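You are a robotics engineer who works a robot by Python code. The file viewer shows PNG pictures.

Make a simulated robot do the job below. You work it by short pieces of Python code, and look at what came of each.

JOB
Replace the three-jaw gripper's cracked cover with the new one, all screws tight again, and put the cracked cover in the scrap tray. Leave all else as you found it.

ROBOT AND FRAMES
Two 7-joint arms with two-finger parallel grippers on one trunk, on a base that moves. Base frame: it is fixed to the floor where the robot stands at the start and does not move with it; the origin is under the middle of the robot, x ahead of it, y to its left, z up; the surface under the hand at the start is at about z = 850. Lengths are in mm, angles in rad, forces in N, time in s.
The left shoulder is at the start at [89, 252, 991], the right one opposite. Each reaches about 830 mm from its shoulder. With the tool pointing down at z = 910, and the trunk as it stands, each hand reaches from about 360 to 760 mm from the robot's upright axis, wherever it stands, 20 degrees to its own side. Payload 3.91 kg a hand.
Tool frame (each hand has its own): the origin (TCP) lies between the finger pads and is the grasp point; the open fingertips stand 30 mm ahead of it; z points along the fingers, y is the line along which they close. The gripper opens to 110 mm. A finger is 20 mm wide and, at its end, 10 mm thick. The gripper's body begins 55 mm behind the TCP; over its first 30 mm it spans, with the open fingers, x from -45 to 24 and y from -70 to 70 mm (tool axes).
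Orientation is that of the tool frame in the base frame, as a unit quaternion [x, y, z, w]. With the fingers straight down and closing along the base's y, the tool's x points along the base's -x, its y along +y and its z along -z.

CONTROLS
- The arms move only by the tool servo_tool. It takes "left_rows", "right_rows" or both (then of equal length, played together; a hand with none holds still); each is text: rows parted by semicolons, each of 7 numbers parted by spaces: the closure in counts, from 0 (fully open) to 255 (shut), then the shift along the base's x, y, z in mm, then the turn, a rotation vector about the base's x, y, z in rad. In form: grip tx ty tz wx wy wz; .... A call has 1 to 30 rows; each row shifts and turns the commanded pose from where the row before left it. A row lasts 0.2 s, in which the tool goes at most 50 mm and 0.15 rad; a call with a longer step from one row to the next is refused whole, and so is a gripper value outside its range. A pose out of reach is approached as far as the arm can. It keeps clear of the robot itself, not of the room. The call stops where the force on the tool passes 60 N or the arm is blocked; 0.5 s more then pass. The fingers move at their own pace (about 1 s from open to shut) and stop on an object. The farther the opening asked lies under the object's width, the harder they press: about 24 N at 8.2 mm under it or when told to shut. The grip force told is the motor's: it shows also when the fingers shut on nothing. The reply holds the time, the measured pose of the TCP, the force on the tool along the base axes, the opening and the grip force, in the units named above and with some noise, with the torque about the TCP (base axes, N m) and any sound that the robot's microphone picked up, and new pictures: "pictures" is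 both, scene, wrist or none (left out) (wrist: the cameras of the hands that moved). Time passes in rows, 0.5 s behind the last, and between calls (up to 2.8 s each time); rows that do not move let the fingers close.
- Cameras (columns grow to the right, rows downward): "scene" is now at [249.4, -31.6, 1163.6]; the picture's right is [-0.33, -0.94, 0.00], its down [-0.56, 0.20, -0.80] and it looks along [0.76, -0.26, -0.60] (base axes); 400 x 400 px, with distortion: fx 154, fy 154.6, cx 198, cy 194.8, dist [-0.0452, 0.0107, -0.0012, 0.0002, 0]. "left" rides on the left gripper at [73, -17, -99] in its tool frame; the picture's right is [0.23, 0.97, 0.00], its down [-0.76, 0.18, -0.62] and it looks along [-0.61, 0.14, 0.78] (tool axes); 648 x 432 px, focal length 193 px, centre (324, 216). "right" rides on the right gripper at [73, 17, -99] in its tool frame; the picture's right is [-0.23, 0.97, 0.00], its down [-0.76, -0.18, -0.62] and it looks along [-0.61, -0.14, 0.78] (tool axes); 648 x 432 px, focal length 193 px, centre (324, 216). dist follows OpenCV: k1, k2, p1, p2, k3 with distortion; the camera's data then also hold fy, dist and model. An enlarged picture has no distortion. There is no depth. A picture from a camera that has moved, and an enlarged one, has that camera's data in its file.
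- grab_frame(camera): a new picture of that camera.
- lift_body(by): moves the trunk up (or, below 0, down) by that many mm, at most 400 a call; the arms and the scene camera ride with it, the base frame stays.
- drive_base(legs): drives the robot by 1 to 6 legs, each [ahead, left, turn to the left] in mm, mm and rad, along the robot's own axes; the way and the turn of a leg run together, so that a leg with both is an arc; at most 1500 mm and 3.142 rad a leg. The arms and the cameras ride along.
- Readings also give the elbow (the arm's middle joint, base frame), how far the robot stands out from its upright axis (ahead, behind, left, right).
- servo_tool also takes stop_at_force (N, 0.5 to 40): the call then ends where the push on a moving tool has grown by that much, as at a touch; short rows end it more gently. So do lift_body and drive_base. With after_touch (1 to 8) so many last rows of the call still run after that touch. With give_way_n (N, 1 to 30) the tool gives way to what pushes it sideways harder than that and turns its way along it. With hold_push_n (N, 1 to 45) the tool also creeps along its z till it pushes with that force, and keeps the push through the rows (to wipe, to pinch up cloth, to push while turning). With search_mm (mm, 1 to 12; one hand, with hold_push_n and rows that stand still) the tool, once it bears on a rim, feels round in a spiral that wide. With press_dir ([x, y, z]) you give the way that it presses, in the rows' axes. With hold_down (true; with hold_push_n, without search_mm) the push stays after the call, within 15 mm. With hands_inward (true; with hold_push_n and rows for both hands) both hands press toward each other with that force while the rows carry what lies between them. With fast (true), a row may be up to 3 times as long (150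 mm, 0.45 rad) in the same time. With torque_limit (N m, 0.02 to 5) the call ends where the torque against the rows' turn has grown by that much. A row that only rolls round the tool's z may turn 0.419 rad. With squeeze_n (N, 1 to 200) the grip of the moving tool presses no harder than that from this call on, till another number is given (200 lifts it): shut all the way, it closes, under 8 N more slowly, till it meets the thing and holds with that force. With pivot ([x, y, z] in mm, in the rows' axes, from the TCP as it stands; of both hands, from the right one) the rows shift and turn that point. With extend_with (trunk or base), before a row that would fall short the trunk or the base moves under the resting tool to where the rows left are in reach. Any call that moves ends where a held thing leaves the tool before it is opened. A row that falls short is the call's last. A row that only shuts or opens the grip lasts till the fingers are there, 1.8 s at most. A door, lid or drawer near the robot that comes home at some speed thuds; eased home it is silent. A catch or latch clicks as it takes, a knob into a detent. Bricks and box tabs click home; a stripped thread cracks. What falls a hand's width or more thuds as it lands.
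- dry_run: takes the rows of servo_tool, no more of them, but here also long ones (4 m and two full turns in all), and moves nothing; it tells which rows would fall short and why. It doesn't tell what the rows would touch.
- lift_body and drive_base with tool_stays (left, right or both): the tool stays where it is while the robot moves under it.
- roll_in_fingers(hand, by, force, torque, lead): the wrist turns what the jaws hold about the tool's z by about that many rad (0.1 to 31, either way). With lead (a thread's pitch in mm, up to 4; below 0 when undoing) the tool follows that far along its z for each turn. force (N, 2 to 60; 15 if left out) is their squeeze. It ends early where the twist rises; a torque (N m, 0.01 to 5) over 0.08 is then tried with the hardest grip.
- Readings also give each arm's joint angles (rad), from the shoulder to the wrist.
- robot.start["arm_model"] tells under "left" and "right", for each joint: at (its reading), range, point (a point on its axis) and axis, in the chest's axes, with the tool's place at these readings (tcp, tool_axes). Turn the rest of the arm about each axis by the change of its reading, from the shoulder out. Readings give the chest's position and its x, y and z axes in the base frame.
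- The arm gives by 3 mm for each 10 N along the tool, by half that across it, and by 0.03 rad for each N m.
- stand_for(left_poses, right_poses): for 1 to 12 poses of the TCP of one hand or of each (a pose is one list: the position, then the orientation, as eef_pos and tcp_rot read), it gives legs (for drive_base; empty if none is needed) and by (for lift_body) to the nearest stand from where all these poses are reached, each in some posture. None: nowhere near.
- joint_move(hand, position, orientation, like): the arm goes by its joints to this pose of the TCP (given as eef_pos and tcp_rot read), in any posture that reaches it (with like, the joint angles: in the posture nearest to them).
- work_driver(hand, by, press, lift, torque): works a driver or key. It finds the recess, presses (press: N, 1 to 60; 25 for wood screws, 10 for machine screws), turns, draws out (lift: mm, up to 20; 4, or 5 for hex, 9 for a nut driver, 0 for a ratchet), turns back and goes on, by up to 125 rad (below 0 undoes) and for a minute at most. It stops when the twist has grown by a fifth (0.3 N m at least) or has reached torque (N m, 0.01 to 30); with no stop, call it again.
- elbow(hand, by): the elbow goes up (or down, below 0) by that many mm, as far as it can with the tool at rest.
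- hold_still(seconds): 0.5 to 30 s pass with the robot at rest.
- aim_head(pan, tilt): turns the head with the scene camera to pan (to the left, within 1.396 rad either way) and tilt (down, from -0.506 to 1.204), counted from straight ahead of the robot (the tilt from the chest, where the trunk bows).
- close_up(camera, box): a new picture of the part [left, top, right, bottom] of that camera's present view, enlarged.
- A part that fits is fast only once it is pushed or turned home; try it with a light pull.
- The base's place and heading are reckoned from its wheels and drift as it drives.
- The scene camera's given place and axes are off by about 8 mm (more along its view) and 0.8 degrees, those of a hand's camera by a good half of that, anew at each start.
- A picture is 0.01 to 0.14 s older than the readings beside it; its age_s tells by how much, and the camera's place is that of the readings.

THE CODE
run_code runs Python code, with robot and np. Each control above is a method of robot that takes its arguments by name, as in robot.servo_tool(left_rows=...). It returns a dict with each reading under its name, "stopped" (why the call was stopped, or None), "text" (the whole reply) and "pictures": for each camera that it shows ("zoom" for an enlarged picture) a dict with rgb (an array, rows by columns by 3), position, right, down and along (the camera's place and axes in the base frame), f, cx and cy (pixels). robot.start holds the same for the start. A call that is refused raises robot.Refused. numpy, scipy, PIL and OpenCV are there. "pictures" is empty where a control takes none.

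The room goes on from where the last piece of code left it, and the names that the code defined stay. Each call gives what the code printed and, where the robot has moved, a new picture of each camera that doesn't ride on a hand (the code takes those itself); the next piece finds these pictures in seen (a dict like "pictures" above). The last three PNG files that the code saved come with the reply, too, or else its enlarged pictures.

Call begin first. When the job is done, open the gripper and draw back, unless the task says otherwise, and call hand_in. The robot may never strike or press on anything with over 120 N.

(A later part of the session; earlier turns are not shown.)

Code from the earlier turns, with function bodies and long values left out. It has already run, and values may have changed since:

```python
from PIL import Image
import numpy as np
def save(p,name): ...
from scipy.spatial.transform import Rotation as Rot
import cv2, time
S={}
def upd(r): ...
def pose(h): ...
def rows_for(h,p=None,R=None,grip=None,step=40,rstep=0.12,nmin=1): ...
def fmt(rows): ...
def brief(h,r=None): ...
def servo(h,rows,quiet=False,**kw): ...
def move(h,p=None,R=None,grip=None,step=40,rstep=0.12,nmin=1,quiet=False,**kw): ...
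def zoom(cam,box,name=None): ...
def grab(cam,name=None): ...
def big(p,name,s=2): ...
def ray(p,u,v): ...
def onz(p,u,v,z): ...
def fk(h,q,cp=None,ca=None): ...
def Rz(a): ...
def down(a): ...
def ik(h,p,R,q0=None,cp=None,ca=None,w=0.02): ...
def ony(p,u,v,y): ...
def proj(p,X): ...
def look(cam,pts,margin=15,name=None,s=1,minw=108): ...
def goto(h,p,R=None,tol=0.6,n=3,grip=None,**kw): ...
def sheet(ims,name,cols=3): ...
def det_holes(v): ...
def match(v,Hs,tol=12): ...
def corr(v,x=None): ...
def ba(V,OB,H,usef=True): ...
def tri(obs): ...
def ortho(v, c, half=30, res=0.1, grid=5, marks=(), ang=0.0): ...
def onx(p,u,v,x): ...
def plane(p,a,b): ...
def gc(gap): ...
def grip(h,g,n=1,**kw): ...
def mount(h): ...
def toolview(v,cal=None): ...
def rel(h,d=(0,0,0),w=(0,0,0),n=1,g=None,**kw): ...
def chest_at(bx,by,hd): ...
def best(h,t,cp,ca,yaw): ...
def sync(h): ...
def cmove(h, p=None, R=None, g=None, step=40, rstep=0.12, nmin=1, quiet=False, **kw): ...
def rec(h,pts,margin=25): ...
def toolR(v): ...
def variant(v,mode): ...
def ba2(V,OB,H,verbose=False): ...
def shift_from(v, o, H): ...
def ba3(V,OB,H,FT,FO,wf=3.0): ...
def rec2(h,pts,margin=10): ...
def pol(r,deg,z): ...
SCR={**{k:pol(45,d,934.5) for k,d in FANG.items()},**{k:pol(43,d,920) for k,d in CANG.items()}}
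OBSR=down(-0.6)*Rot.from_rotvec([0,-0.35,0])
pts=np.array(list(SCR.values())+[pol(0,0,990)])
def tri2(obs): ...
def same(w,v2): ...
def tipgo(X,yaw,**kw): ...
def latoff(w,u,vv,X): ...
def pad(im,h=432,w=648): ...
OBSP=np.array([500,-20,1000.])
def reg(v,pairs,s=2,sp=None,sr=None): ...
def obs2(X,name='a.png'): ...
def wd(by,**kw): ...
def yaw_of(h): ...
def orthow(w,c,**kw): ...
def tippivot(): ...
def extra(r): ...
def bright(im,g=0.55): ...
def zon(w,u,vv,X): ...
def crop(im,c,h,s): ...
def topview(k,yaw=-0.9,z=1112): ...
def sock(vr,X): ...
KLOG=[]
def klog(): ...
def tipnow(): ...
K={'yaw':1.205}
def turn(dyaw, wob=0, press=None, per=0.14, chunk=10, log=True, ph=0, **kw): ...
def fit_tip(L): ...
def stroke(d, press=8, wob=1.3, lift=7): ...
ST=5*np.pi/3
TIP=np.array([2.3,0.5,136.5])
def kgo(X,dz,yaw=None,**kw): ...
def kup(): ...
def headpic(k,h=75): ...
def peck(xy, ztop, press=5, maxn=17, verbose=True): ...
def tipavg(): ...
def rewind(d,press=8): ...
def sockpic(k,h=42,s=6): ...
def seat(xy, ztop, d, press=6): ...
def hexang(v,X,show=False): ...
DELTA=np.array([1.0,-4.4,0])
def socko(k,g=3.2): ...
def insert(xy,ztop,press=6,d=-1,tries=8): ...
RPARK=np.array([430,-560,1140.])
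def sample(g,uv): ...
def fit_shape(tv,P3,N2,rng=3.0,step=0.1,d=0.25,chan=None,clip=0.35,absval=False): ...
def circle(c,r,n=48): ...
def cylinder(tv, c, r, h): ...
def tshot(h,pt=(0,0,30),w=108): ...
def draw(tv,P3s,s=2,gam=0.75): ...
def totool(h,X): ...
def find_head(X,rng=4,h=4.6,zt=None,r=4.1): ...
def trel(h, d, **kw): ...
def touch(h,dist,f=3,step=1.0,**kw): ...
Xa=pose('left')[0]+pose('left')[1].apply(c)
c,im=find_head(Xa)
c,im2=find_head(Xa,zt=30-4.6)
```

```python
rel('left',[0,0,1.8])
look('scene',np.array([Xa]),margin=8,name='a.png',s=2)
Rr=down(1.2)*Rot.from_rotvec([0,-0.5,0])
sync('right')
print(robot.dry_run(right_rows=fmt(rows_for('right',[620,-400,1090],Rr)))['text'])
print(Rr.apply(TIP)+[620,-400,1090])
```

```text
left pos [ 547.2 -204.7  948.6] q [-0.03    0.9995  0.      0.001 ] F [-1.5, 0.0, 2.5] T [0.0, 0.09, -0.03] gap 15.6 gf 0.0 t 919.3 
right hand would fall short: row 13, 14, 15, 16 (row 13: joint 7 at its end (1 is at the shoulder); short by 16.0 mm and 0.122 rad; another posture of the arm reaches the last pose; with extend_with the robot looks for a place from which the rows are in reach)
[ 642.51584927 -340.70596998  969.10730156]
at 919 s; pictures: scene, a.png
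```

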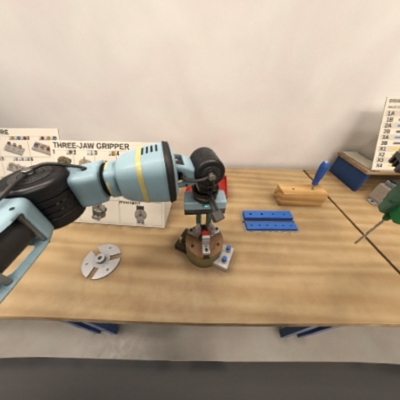

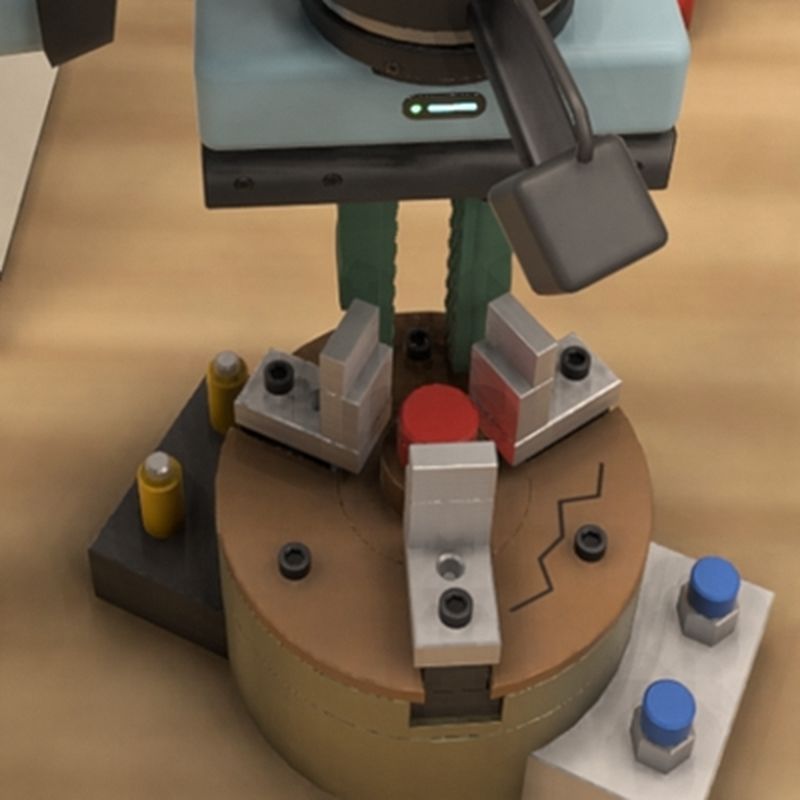

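```python
FZ=33.6
rel('left',[0,0,1.2])
r=grip('left',255,squeeze_n=200); grip('left',255,n=3)
tv0=tshot('left',(0,0,29))
for i in range(8):
    r=rel('left',w=[0,0,0.03],n=1,quiet=True,torque_limit=0.4); print(round(yaw_of('left'),3),S['left_wrist_force'],S['left_ft_torque'],S['left_finger_gap'],r['stopped'],extra(r))
    if r['stopped']: break
tv1=tshot('left',(0,0,29))
sheet([bright(tv0['rgb'],0.6),bright(tv1['rgb'],0.6)],'a.png',2)
```

```text
left pos [ 546.9 -205.1  948.3] q [-0.03    0.9995  0.      0.001 ] F [0.8, 0.2, 0.3] T [0.04, -0.01, 0.02] gap 15.7 gf 0.2 t 919.7 
left pos [ 546.8 -205.1  948.5] q [-0.03    0.9995  0.001   0.003 ] F [0.6, -0.3, 0.1] T [0.05, -0.03, 0.02] gap 6.8 gf 24.3 t 920.3 
left pos [ 546.8 -205.1  948.5] q [-0.03    0.9995  0.001   0.003 ] F [0.3, 0.3, 0.6] T [0.01, 0.01, -0.02] gap 6.8 gf 23.8 t 921.0 
0.084 [-1.1, 0.6, 0.0] [0.0, -0.04, -0.04] 6.8 None {}
0.114 [0.6, -0.4, 2.9] [0.02, 0.04, -0.07] 6.8 None {}
0.146 [2.3, 0.4, 3.3] [0.01, -0.06, -0.03] 6.8 None {}
0.178 [-0.5, -0.9, 1.7] [0.0, 0.03, -0.04] 6.8 None {}
0.204 [0.4, -0.2, 1.7] [0.06, -0.02, -0.04] 6.8 None {}
0.233 [-0.3, 1.0, 2.7] [0.0, 0.03, -0.04] 6.8 None {}
0.269 [-0.3, 0.2, 2.7] [0.01, 0.0, -0.02] 6.8 None {}
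0.293 [0.7, -0.9, 1.0] [0.01, -0.03, -0.05] 6.8 None {}
at 925 s; pictures: scene, a.png
```

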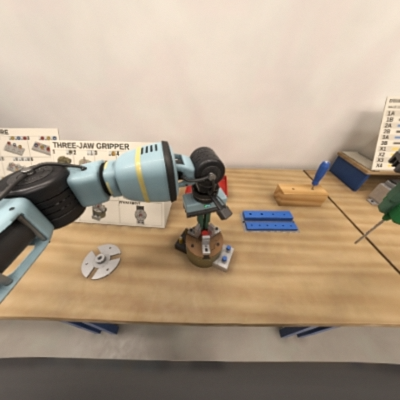

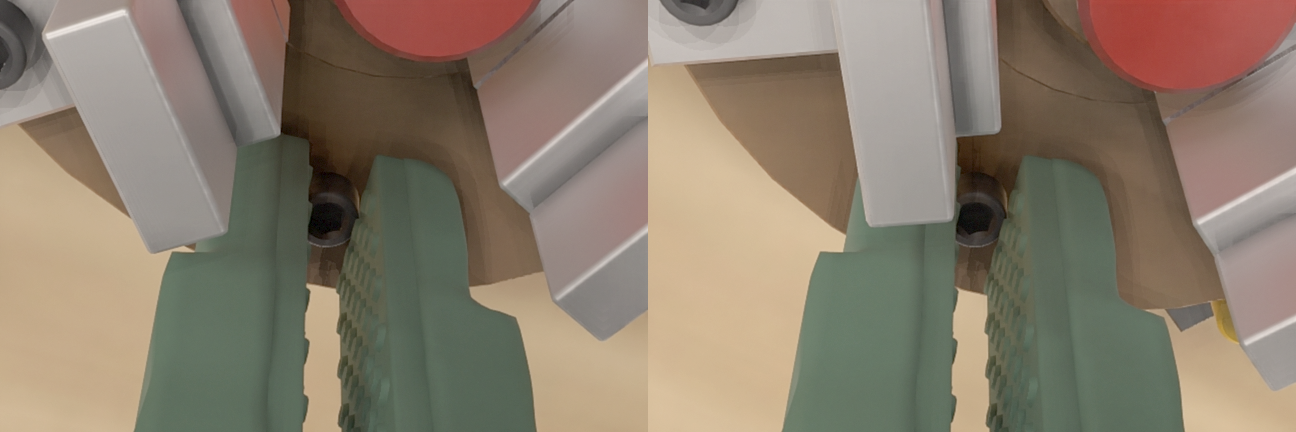

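```python
def sockt(tv,z=29,g=3.5):
    return np.clip(orthow(tv,[0,0,z],half=6,res=0.03,grid=0).astype(float)*g,0,255).astype(np.uint8)
hp=[sockt(tv0),sockt(tv1)]
for i in range(12):
    r=rel('left',w=[0,0,-0.05],n=1,quiet=True,torque_limit=0.4); print(round(yaw_of('left'),3),S['left_wrist_force'],S['left_ft_torque'],S['left_finger_gap'],r['stopped'],extra(r))
    if i in(5,11): hp.append(sockt(tshot('left',(0,0,29))))
    if r['stopped']: break
sheet(hp,'a.png',4)
```

```text
0.253 [-0.6, 2.1, 2.9] [0.07, 0.01, 0.02] 6.8 None {}
0.198 [-2.8, 0.0, 2.4] [0.05, 0.07, 0.04] 6.8 None {}
0.156 [-3.3, 0.1, 2.5] [0.02, 0.08, 0.03] 6.8 None {}
0.098 [-0.3, 0.1, -1.1] [-0.04, -0.02, 0.01] 6.8 None {}
0.054 [1.4, 0.2, 2.5] [-0.04, 0.02, 0.07] 6.8 None {}
0.004 [1.8, 1.0, 2.1] [-0.01, -0.1, 0.04] 6.8 None {}
-0.048 [-0.1, 0.1, 1.0] [-0.01, -0.02, 0.07] 6.8 None {}
-0.102 [-0.5, -0.1, 0.4] [0.0, -0.03, 0.04] 6.8 None {}
-0.152 [0.8, -1.8, -0.4] [-0.11, 0.03, 0.08] 6.8 None {}
-0.194 [-0.5, -0.8, 1.9] [-0.01, 0.01, 0.07] 6.8 None {}
-0.249 [-1.8, -0.7, 1.1] [-0.08, 0.06, 0.04] 6.8 None {}
-0.301 [-0.8, -0.6, 0.6] [0.02, 0.02, 0.05] 6.9 None {}
at 930 s; pictures: scene, a.png
```

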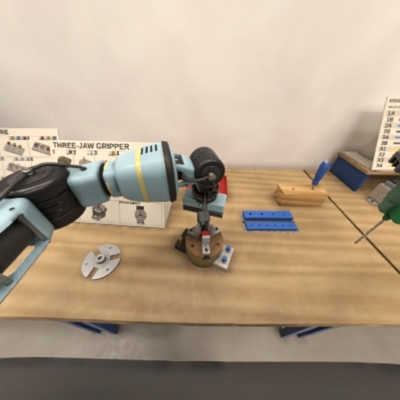

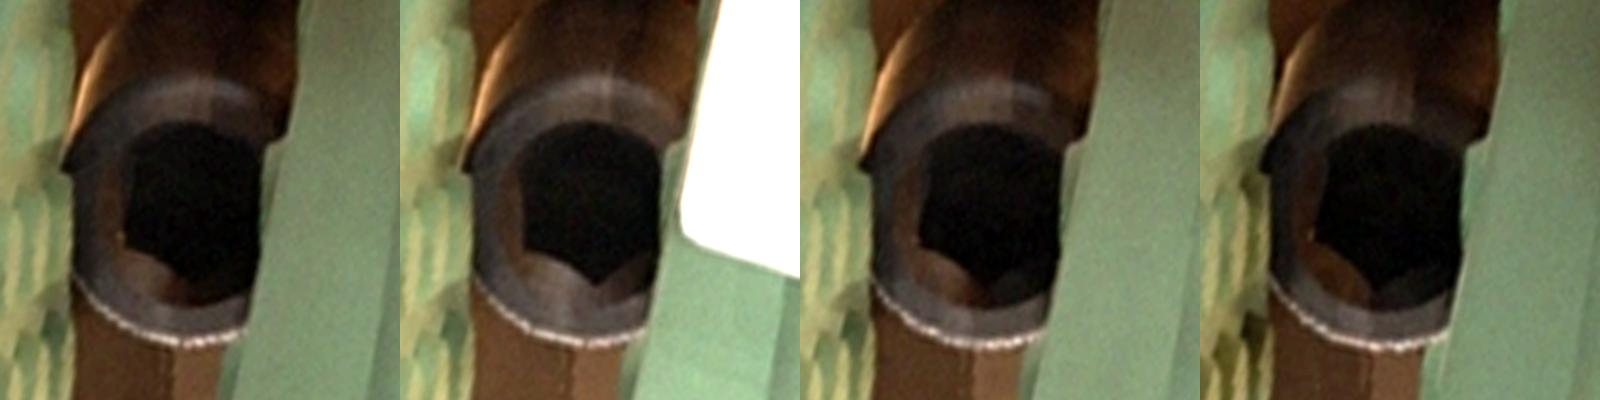

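```python
rel('left',w=[0,0,0.33],n=3,quiet=True)
grip('left',gc(16)); rel('left',[0,0,80],n=4); sync('left')
cmove('left',[500,-60,1050],down(-0.2),g=200,quiet=True); cmove('left',OBSP,OBSR)
def roll(d,press=None,per=0.41,**kw):
    n=int(np.ceil(abs(d)/per)); z=pose('right')[1].apply([0,0,1])
    if press: kw['hold_push_n']=press
    r=servo('right',[[255,0,0,0,0,0,d/n]]*n,quiet=True,**kw); e=extra(r)
    if e: print('   ',e)
    if r['stopped']: y=yaw_of('right'); K['yaw']=y+2*np.pi*round((K['yaw']+d/2-y)/(2*np.pi))
    else: K['yaw']+=d
    klog(); return r
XC=np.array([523.9,-167.8])
sync('right'); cmove('right',[470,-330,1140],down(-1.0),quiet=True); K['yaw']=-1.0
cmove('right',[520,-200,1125],down(-2.6),quiet=True); K['yaw']=-2.6
kgo(np.r_[XC+DELTA[:2],934.6],47,-4.2); kgo(np.r_[XC+DELTA[:2],934.6],3,step=15); print(S['right_joint angles'])
print(insert(XC,934.8))
# put the hand's axis over the screw and roll
e=pose('right')[1].apply([TIP[0],TIP[1],0]); rel('right',[e[0],e[1],0],hold_push_n=14)
for i in range(4):
    r=roll(ST/4,press=14,torque_limit=0.3); print(round(K['yaw'],2),tipnow().round(1),KLOG[-1][2],KLOG[-1][3],r['stopped'],S['time_s'])
obs2(SCR['C']);
```

```text
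left pos [ 547.4 -204.7  948.1] q [-0.014   0.9999 -0.001  -0.001 ] F [-0.7, 0.2, -0.3] T [-0.02, -0.02, 0.0] gap 15.7 gf 0.0 t 931.8 
left pos [ 546.8 -203.4 1029.6] q [-0.014   0.9999 -0.001  -0.001 ] F [0.2, 0.4, 0.4] T [0.03, -0.01, 0.02] gap 15.7 gf 0.0 t 933.1 
left pos [ 500.   -19.5 1000.8] q [ 0.2901  0.9403 -0.052   0.1701] F [0.0, 0.5, 0.8] T [0.01, -0.01, 0.02] gap 24.1 gf 0.0 t 935.9 
right pos [ 522.5 -164.5 1115.4] q [ 0.8631 -0.5051  0.      0.001 ] F [0.4, -0.5, 0.3] T [0.02, -0.01, -0.02] gap 21.1 gf 24.1 t 943.8 
right pos [ 523.5 -165.5 1073.6] q [ 0.8638 -0.5039  0.      0.002 ] F [-0.3, 0.3, -0.9] T [-0.01, -0.03, 0.0] gap 21.1 gf 23.8 t 944.8 
[2.656, 0.044, -2.018, 1.468, -0.878, 1.306, 2.218]
1
right pos [ 523.8 -167.  1068.8] q [ 0.8631 -0.5051 -0.001  -0.002 ] F [-0.2, 0.1, 10.3] T [0.13, 0.01, 0.0] gap 21.1 gf 24.1 t 946.4 
-2.89 [ 524.7 -167.7  930.3] [-1.5 -0.4 15. ] [0.03 0.25 0.  ] None 947.9
-1.58 [ 522.9 -165.6  931.9] [-1.6 -1.6 14.5] [-0.23  0.09 -0.03] None 949.2
-0.27 [ 522.7 -165.4  932.3] [ 0.8 -0.3 12.2] [-0.22 -0.08 -0.01] None 950.7
1.04 [ 523.1 -168.4  931.1] [ 0.7  1.  13.6] [ 0.05 -0.08 -0.05] None 952.0
at 952 s; pictures: scene, a.png
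```

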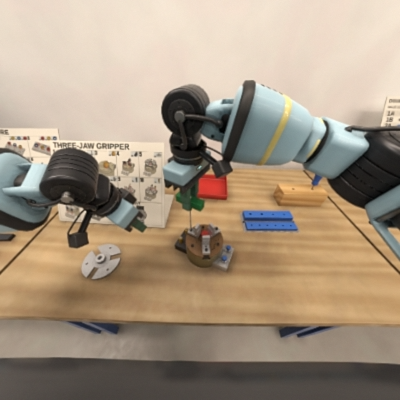

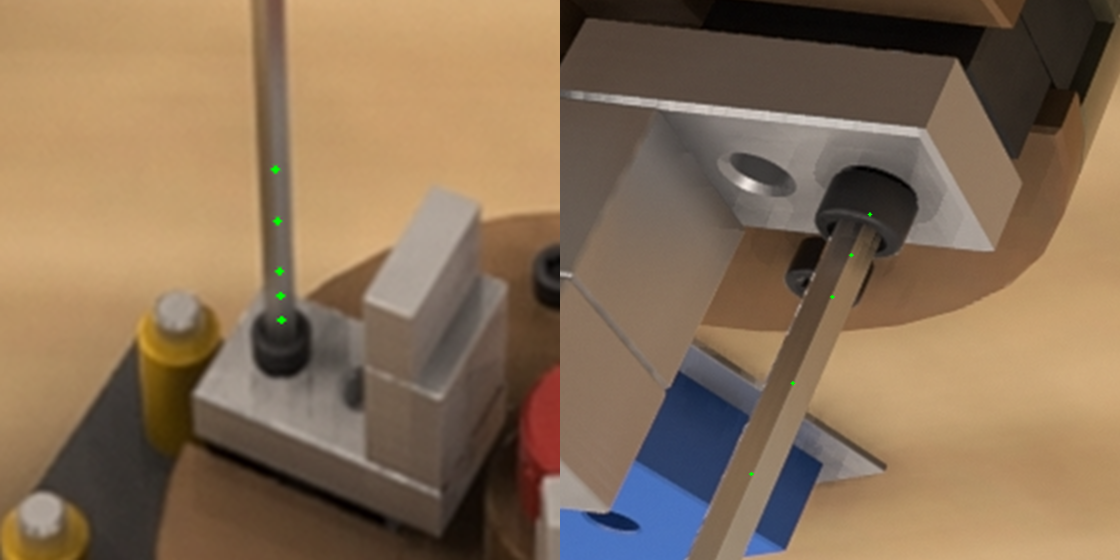

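```python
def q7(): return S['right_joint angles'][6]
def kstroke(xy,ztop,d,press=8,prev=None,tl=0.3,ecc=0.8,nseg=3):
    # d=+1 undoes (anticlockwise), -1 tightens. Starts with the key pressed in the socket.
    f=max(0,S['right_wrist_force'][2])
    rel('right',[0,0,f*0.3+6.0],n=2,quiet=True)
    roll(q7()-2.75*d)
    n=insert(xy,ztop,press=5,tries=5)
    if not n: rel('right',n=4,hold_push_n=5,quiet=True)
    e=pose('right')[1].apply([TIP[0],TIP[1],0])*ecc; rel('right',[e[0],e[1],0],hold_push_n=press,quiet=True)
    tot=q7()+2.75*d; Z=[];T=[];XY=[]
    for i in range(nseg):
        r=roll(tot/nseg,press=press,torque_limit=tl); t=tipnow(); Z.append(t[2]); XY.append(t[:2]); T.append(KLOG[-1][3][2])
        if r['stopped']: print(r['stopped']); break
    print('tries',n,'turn %.1f'%tot,'z',np.round(Z,1),'mean %.2f'%np.mean(Z),'xy',np.mean(XY,0).round(1),'Tz',np.array(T),'t',S['time_s'])
    return np.mean(Z),r,n
zt=935.4; hp=[]; t0=time.time()
XC=np.array([523.6,-167.4])
for s in range(7):
    z,r,n=kstroke(XC,zt,1,press=7); zt+=0.7
    if s in(3,6): hp.append(headpic('C',130))
    if r['stopped']: break
sheet(hp,'a.png',2); print(time.time()-t0)
```

```text
tries 1 turn 5.4 z [932.7 932.3 932.5] mean 932.49 xy [ 523.6 -167.7] Tz [ 0.01 -0.03  0.02] t 964.5
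tries 1 turn 5.4 z [933.2 934.7 933.4] mean 933.76 xy [ 522.3 -167.9] Tz [0.   0.01 0.02] t 977.0
tries 1 turn 5.4 z [934.7 933.8 934.1] mean 934.19 xy [ 523.3 -167.2] Tz [-0.02 -0.02 -0.04] t 989.2
tries 0 turn 5.4 z [938.8 937.1 937. ] mean 937.62 xy [ 522.8 -167.5] Tz [ 0.02 -0.05 -0.01] t 1010.2
tries 1 turn 5.4 z [936.1 936.1 936.5] mean 936.23 xy [ 523.2 -166.5] Tz [-0.01  0.   -0.03] t 1022.5
tries 5 turn 5.4 z [935.4 935.5 935.5] mean 935.47 xy [ 523.5 -166.5] Tz [-0.01 -0.02  0.  ] t 1043.3
tries 0 turn 5.4 z [935.7 934.8 935.5] mean 935.33 xy [ 522.9 -167.8] Tz [ 0.02 -0.03 -0.05] t 1063.6
379.2499384880066
at 1064 s; pictures: scene, a.png
```

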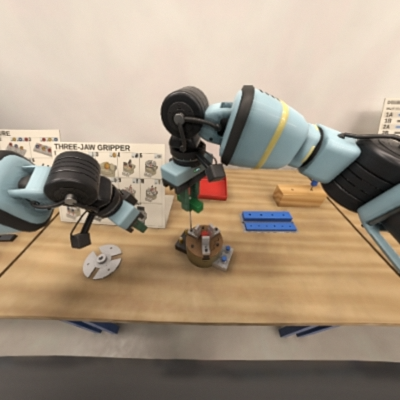

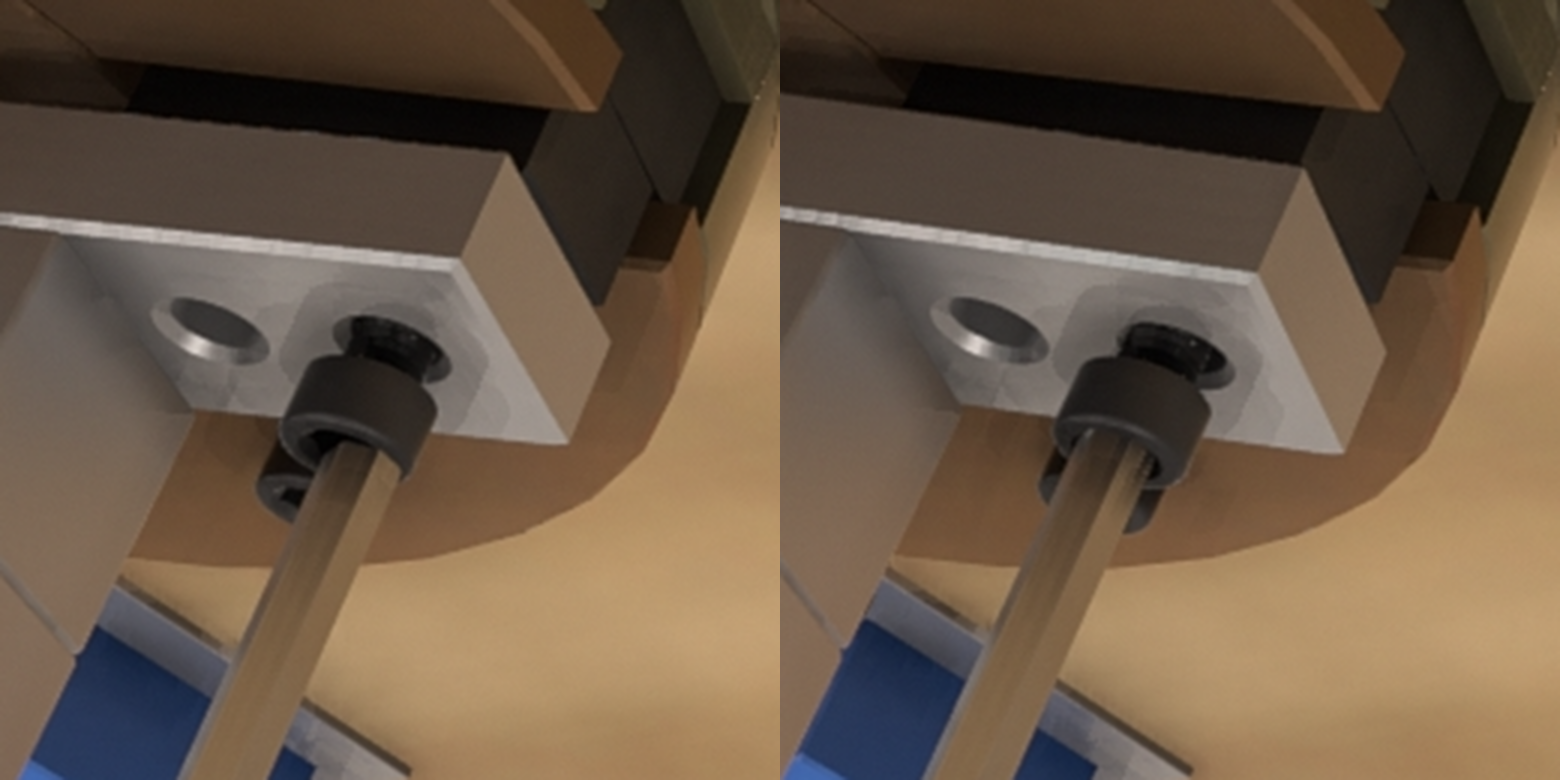

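```python
def undo(k,xy,z0,first=14,nmax=8,rise=3.6):
    X=np.r_[np.array(xy)+DELTA[:2],z0]
    yaw=K['yaw']+(q7()-2.75)
    kgo(X,1118-136.5-z0,(K['yaw']+yaw)/2,quiet=True); kgo(X,1118-136.5-z0,yaw,quiet=True); kgo(X,3,step=15)
    n=insert(xy,z0+0.2,tries=12); print('insert',n,tipnow().round(1))
    if not n: return False
    e=pose('right')[1].apply([TIP[0],TIP[1],0]); rel('right',[e[0],e[1],0],hold_push_n=first,quiet=True)
    tot=q7()+2.75; Z=[]
    for i in range(4):
        r=roll(tot/4,press=first,torque_limit=0.3); Z.append(tipnow()); print('  ',Z[-1].round(1),KLOG[-1][2],KLOG[-1][3],r['stopped'])
        if r['stopped']: return False
    return True
def undo_more(k,xy,z0,zt,n,press=7):
    for s in range(n):
        z,r,m=kstroke(xy,zt,1,press=press); zt=min(z0+3.6,zt+0.7)
        if r['stopped']: break
    return zt
rel('right',[0,0,4],n=4,quiet=True); kup(); hp=[headpic('C',130)]
XA=np.array([458.3,-211.0])
ok=undo('A',XA,934.6)
hp.append(headpic('A',130))
if ok: zt=undo_more('A',XA,934.6,934.9,1,press=12); hp.append(headpic('A',130))
sheet(hp,'a.png',3)
```

```text
right pos [ 457.2 -207.7 1073.6] q [ 0.7609 -0.6489 -0.001   0.    ] F [-0.1, 0.3, -1.0] T [0.0, 0.01, 0.0] gap 21.1 gf 24.0 t 1079.6 
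insert 8 [ 457.4 -212.2  932.1]
   [ 459.6 -211.1  931.5] [-0.8  2.5 12.3] [ 0.27  0.11 -0.02] None
   [ 458.9 -210.3  931.5] [-1.6  2.4 13.5] [0.28 0.12 0.02] None
   [ 457.  -210.2  931.7] [-1.6  1.6 12.3] [ 0.31 -0.06  0.  ] None
   [ 456.9 -212.   931.4] [ 1.2  2.1 13.6] [ 0.31 -0.02  0.  ] None
tries 1 turn 5.3 z [932.1 932.3 932.3] mean 932.22 xy [ 458.  -211.5] Tz [-0.01 -0.02 -0.01] t 1112.2
at 1112 s; pictures: scene
```

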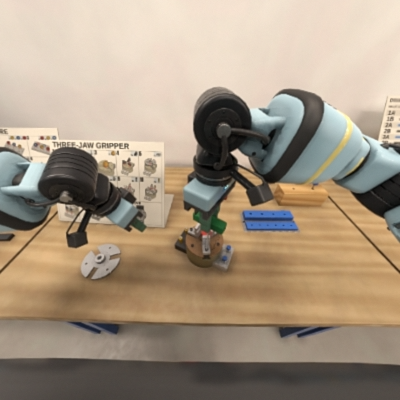

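View /workdir/runs/start0/a.png

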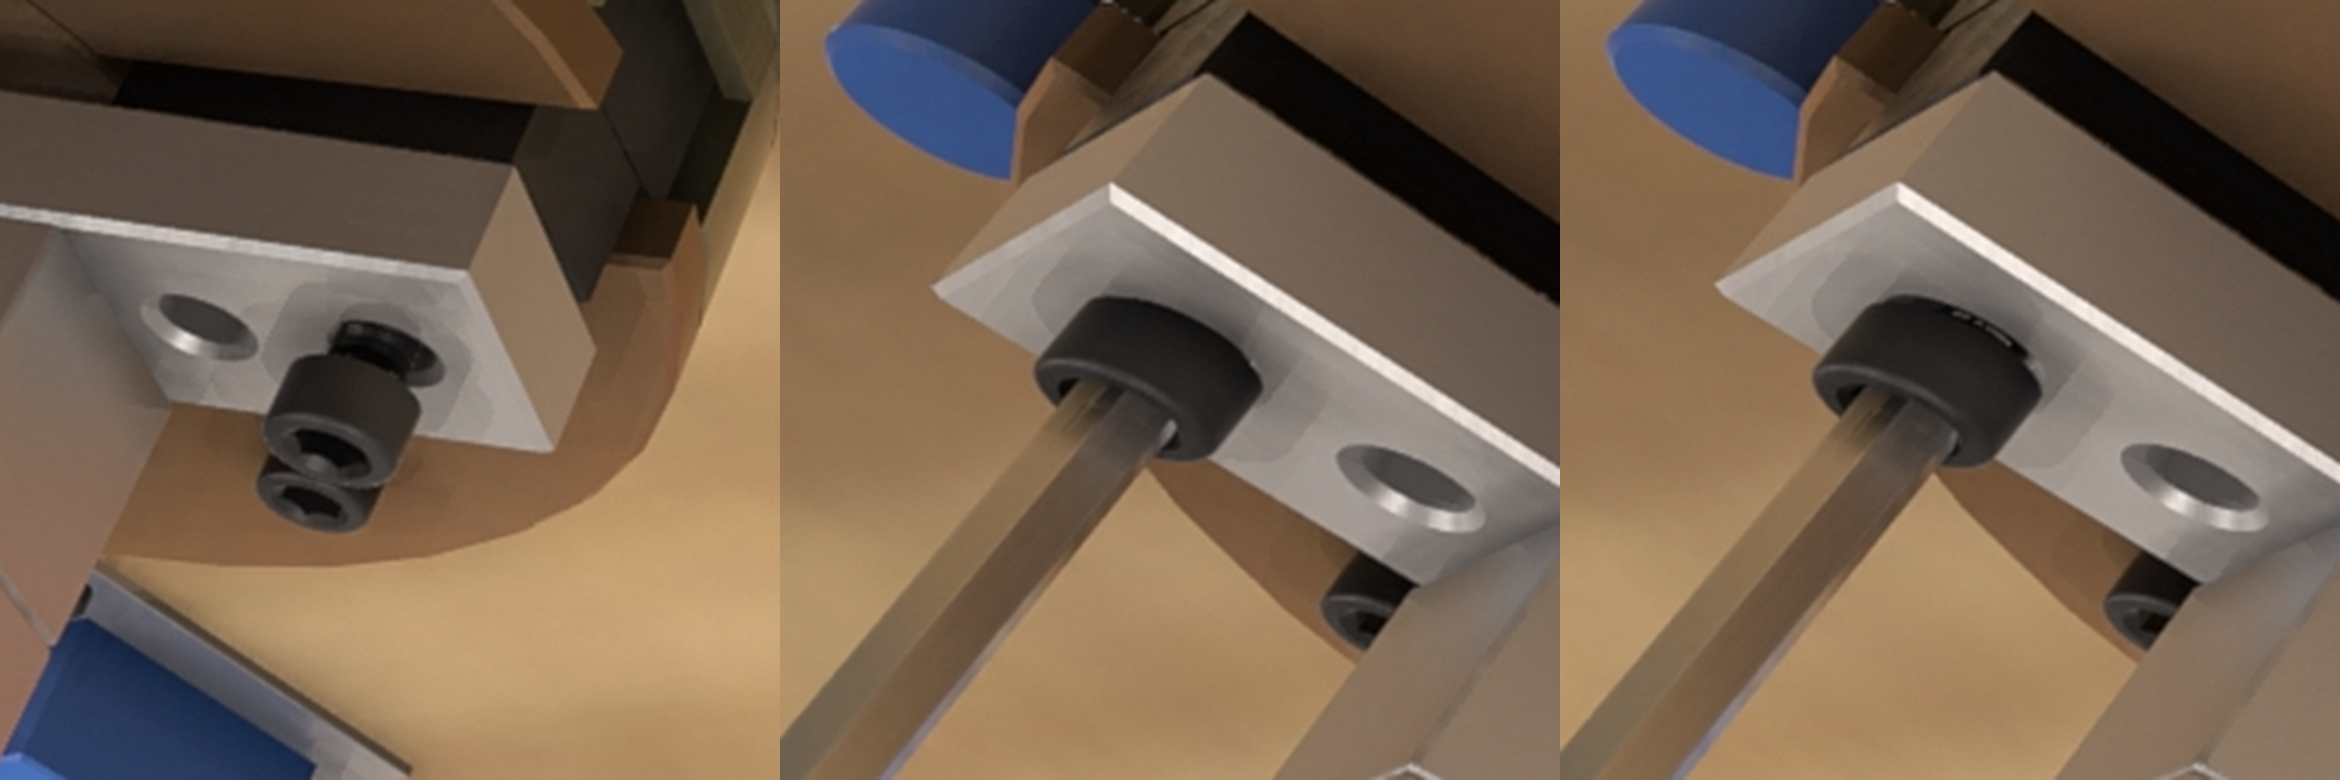

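```python
XA=np.array([458.0,-211.4])
zt=undo_more('A',XA,934.6,935.8,5)
rel('right',[0,0,4],n=4,quiet=True); kup(); hp=[headpic('A',130)]
XB=(SCR['B']-DELTA)[:2]+[-0.2,0.1]
ok=undo('B',XB,934.6)
hp.append(cv2.resize(look('scene',np.array([SCR['B']]),8)['rgb'],(780,780),interpolation=cv2.INTER_LANCZOS4))
sheet(hp,'a.png',2)
```

```text
tries 2 turn 5.3 z [932.2 932.4 933. ] mean 932.53 xy [ 458.1 -210.6] Tz [ 0.04  0.01 -0.01] t 1126.5
tries 0 turn 5.3 z [937.6 937.8 933. ] mean 936.13 xy [ 458.4 -212.1] Tz [-0.02  0.02  0.04] t 1147.1
tries 2 turn 5.3 z [934.  934.2 934.4] mean 934.21 xy [ 457.8 -211.1] Tz [-0.01 -0.02 -0.01] t 1160.5
tries 0 turn 5.3 z [934.5 934.7 935.1] mean 934.77 xy [ 458.  -210.8] Tz [0.04 0.02 0.  ] t 1180.9
tries 0 turn 5.3 z [938.  938.6 938.8] mean 938.46 xy [ 457.4 -211. ] Tz [-0.02 -0.02 -0.01] t 1201.2
right pos [ 526.2 -244.  1071. ] q [ 0.8214 -0.5703 -0.001  -0.001 ] F [0.4, 0.0, -1.0] T [-0.03, 0.02, -0.01] gap 21.1 gf 23.8 t 1216.3 
insert 0 [ 527.9 -245.8  935. ]
at 1239 s; pictures: scene, a.png
```

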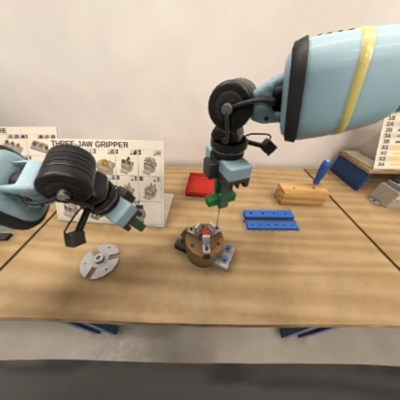

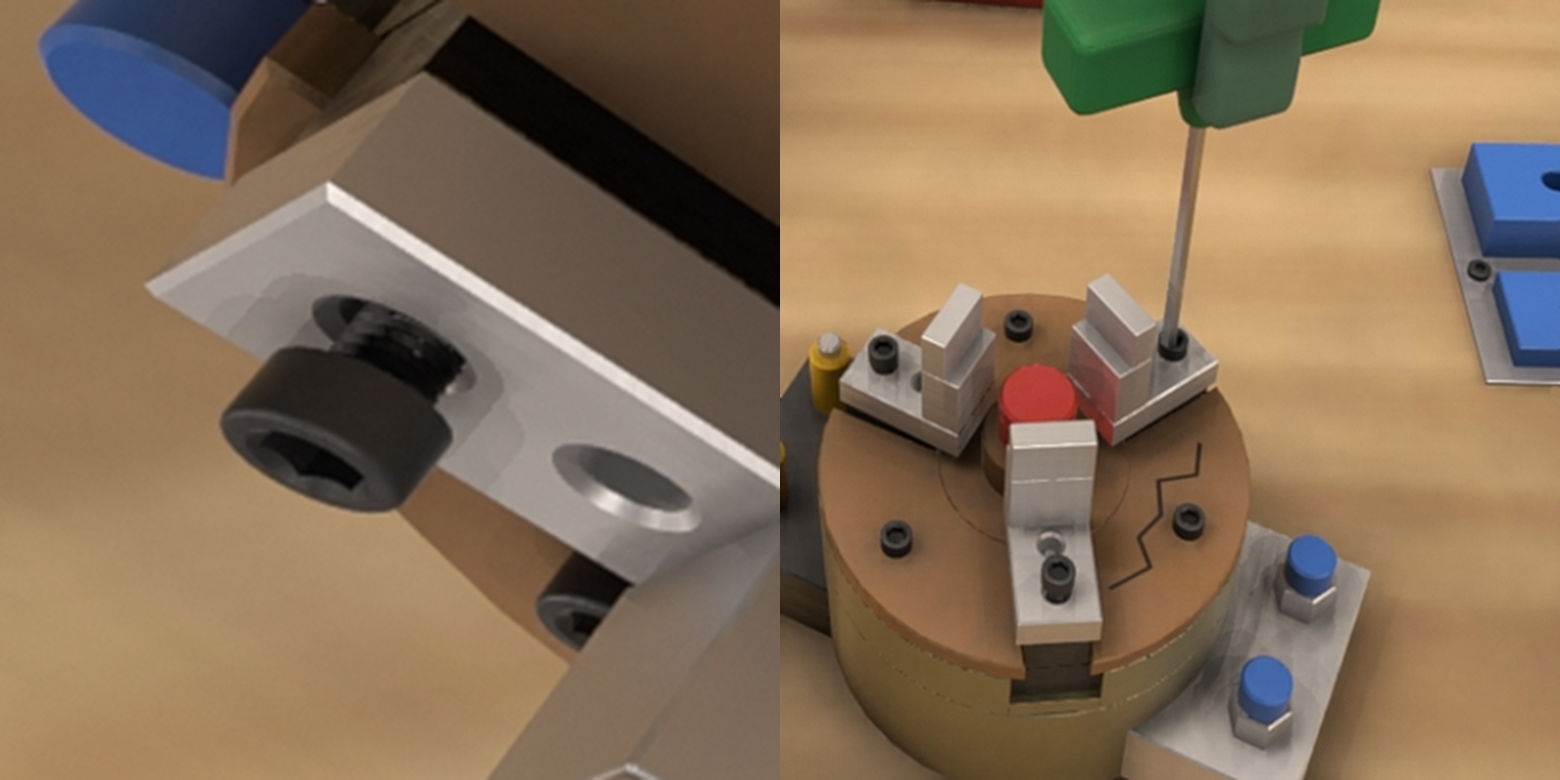

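```python
rel('right',[0,-1.3,1.5]); upd(robot.hold_still(seconds=0.5)); print(tipnow().round(1))
obs2(SCR['B']);
```

```text
right pos [ 527.2 -245.9 1072.4] q [ 0.8214 -0.5703 -0.001  -0.001 ] F [-1.0, -0.1, -1.1] T [-0.01, 0.02, -0.01] gap 21.1 gf 23.7 t 1240.1 
[ 527.5 -247.8  936.1]
at 1241 s; pictures: scene, a.png
```

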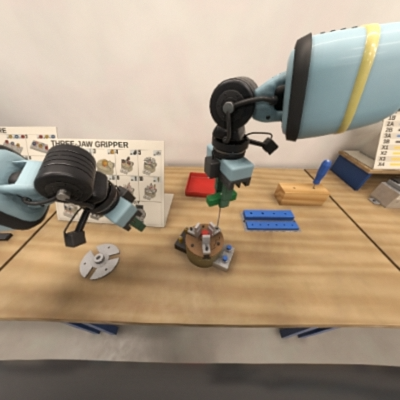

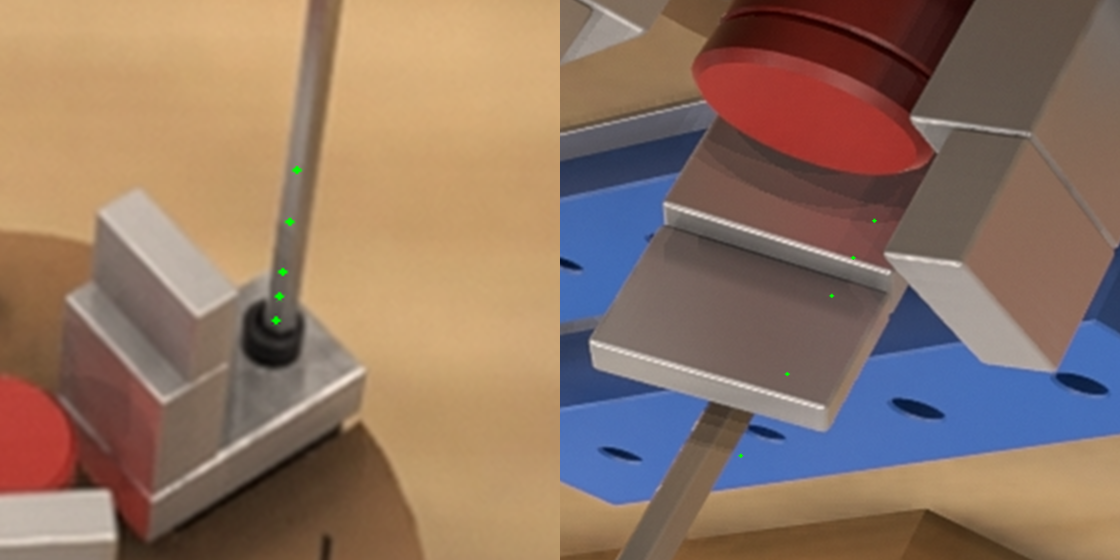

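```python
XB=np.array([529.4,-247.0])
n=insert(XB,934.8,tries=12); print('insert',n,tipnow().round(1))
if n:
    e=pose('right')[1].apply([TIP[0],TIP[1],0]); rel('right',[e[0],e[1],0],hold_push_n=14,quiet=True)
    tot=q7()+2.75; Z=[]
    for i in range(4):
        r=roll(tot/4,press=14,torque_limit=0.3); Z.append(tipnow()); print('  ',Z[-1].round(1),KLOG[-1][2],KLOG[-1][3],r['stopped'])
    XB=np.mean(Z,0)[:2]*0.6+0.4*XB; print(XB)
    zt=undo_more('B',XB,934.6,935.3,2,press=10)
obs2(SCR['B']);
```

```text
insert 1 [ 529.  -247.6  931.4]
   [ 531.3 -245.1  931.1] [-0.7  0.2 11.5] [-0.05  0.06  0.  ] None
   [ 530.3 -242.6  931.2] [-0.5  0.7 15. ] [-0.01  0.08 -0.01] None
   [ 527.9 -243.1  931.4] [-0.5  0.  12.7] [ 0.02  0.03 -0.02] None
   [ 527.8 -245.7  931.5] [-0.5  1.  13.6] [ 0.09  0.08 -0.04] None
[ 529.36147379 -245.27283011]
tries 0 turn 5.4 z [936.2 935.2 935.5] mean 935.63 xy [ 527.8 -245.9] Tz [-0.01 -0.01 -0.02] t 1267.7
tries 0 turn 5.4 z [937.  935.8 936.7] mean 936.49 xy [ 528.  -246.2] Tz [-0.03 -0.03 -0.03] t 1287.7
at 1288 s; pictures: scene, a.png
```

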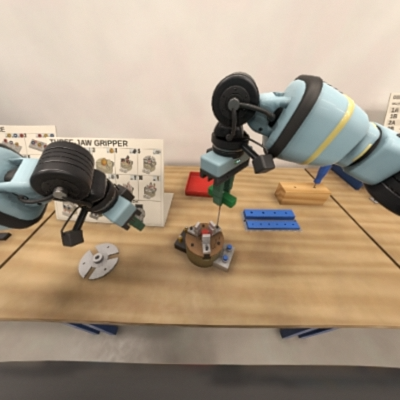

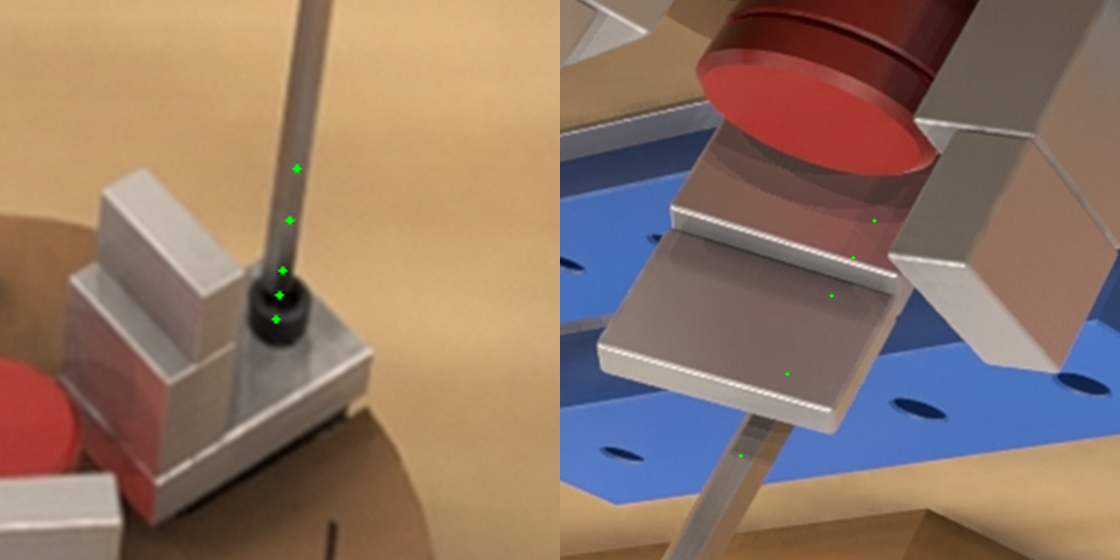

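```python
TIP=np.array([0.2,0.1,136.5]); XB=np.array([529.2,-244.9])
n0=len(KLOG)
zt=undo_more('B',XB,934.6,936.6,4)
print(fit_tip(KLOG[n0:]))
rel('right',[0,0,4],n=4,quiet=True); kup()
cmove('right',[520,-330,1140],down(0.3),quiet=True); cmove('right',RPARK,down(-0.6)); K['yaw']=-0.6
look('scene',pts,margin=8,name='a.png',s=2);
```

```text
tries 2 turn 5.4 z [934.3 934.6 935.1] mean 934.67 xy [ 528.8 -244.8] Tz [-0.06 -0.02  0.  ] t 1300.9
tries 0 turn 5.4 z [937.2 937.4 937.3] mean 937.30 xy [ 529.2 -245.5] Tz [-0.01 -0.06 -0.03] t 1320.9
tries 0 turn 5.3 z [938.2 938.  938.6] mean 938.27 xy [ 528.3 -246.1] Tz [-0.01 -0.03 -0.01] t 1341.9
tries 0 turn 5.3 z [934.8 934.8 935.9] mean 935.17 xy [ 527.9 -245.2] Tz [-0.02  0.01 -0.01] t 1364.0
(array([   0.18298642,    0.52386835,  528.5868464 , -245.48405807]), np.float64(0.8146145726072542))
right pos [ 435.1 -556.7 1140.9] q [ 0.297   0.9549  0.001  -0.003 ] F [-0.2, 0.5, -1.2] T [-0.03, 0.0, -0.01] gap 21.2 gf 23.7 t 1370.5
at 1371 s; pictures: scene, a.png
```

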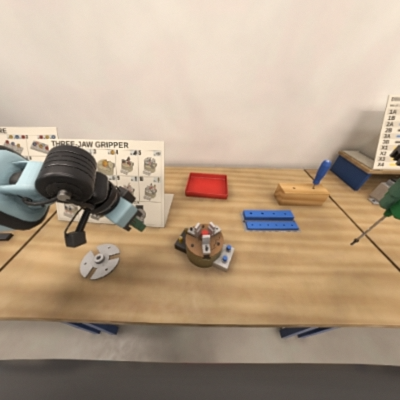

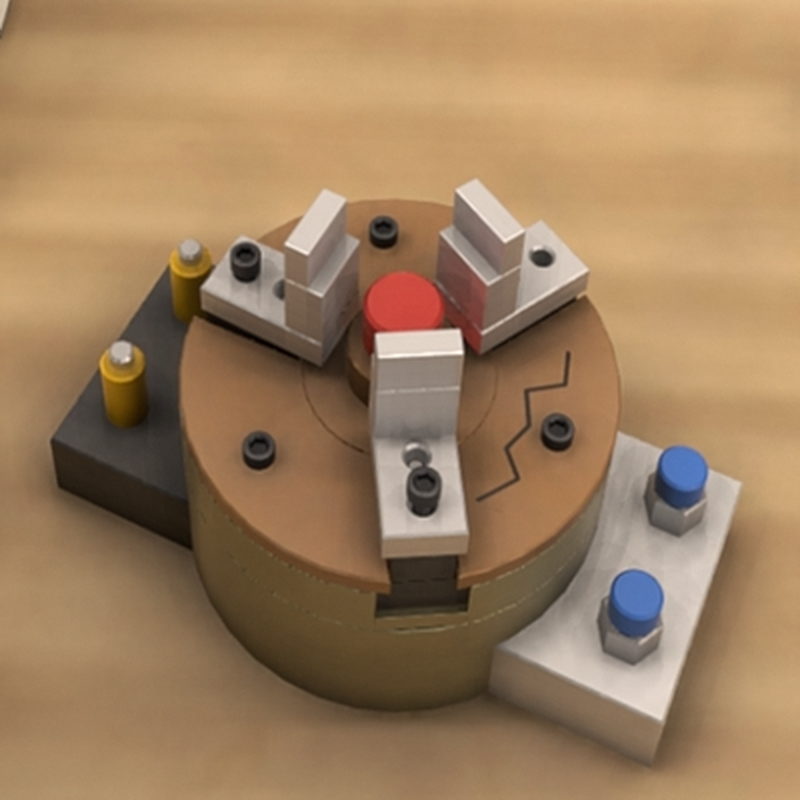

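```python
t=tipnow(); print(t)
look('scene',np.array([t]),margin=8,name='a.png',s=2)
z=zoom('right',[270,110,378,182]); big(z,'b.png')
```

```text
[ 434.29109937 -556.00037751 1004.40400662]
at 1371 s; pictures: a.png, b.png
```

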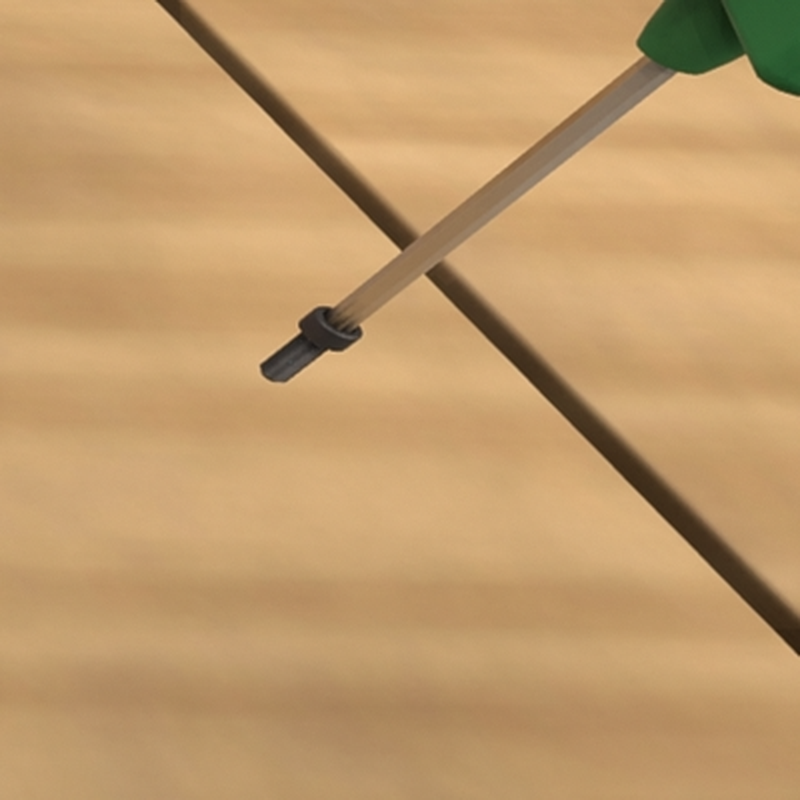

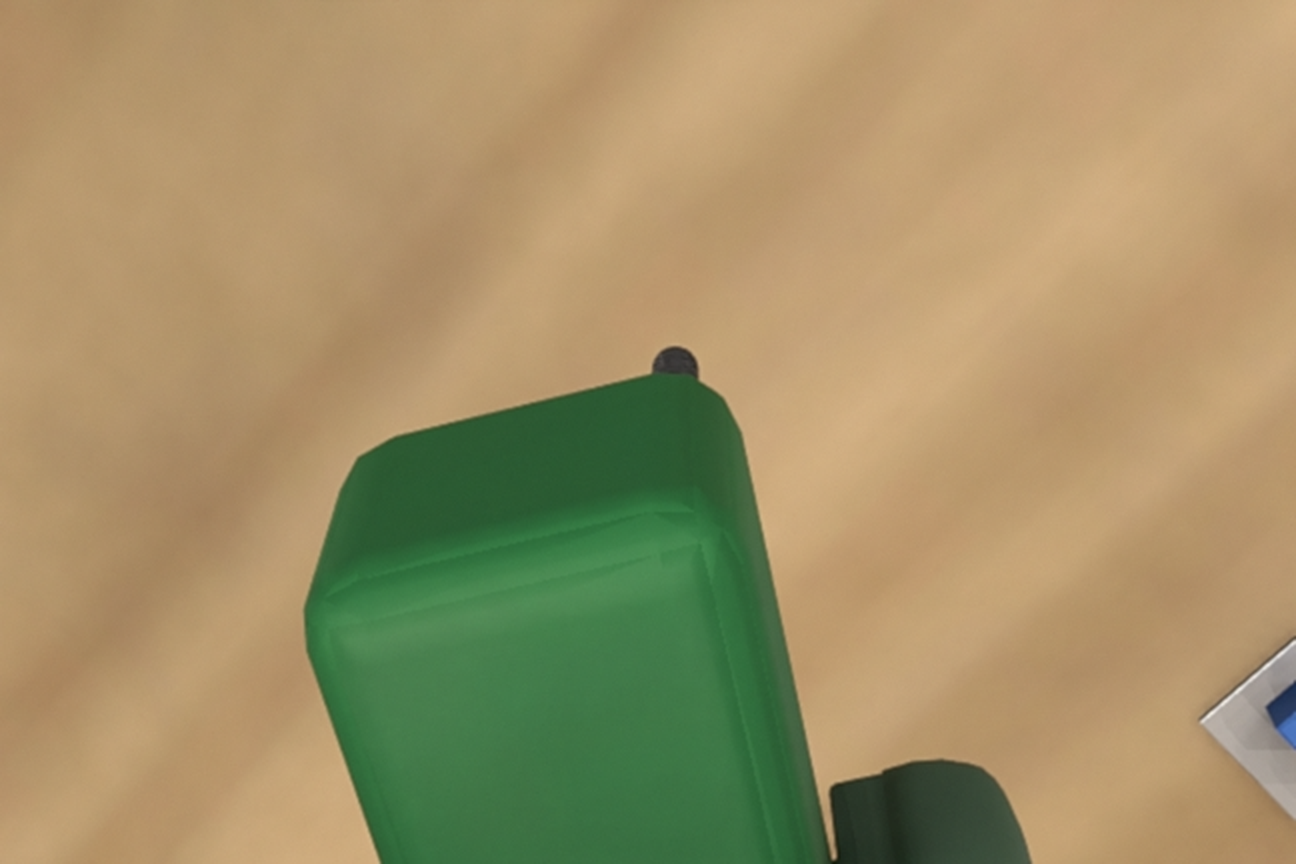

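```python
XB=np.array([528.9,-245.2])
sync('right')
SL=14.0
cmove('right',[500,-330,1140],down(-0.6),step=20,quiet=True)
cmove('right',[XB[0],XB[1],1135],down(-0.6),step=20,quiet=True)
cmove('right',[XB[0],XB[1],930+136.5+SL+5],down(-0.6),step=12); upd(robot.hold_still(seconds=0.5))
print(tipnow())
look('scene',np.array([SCR['B']]),margin=8,name='a.png',s=2)
z=zoom('right',[270,100,378,172]); big(z,'b.png')
```

```text
right pos [ 527.4 -250.2 1086.3] q [0.2961 0.9552 0.001  0.002 ] F [0.0, 0.9, 0.0] T [0.02, 0.01, 0.02] gap 21.2 gf 24.2 t 1376.3 
[ 527.29161529 -250.20441689  949.8       ]
at 1377 s; pictures: scene, a.png, b.png
```

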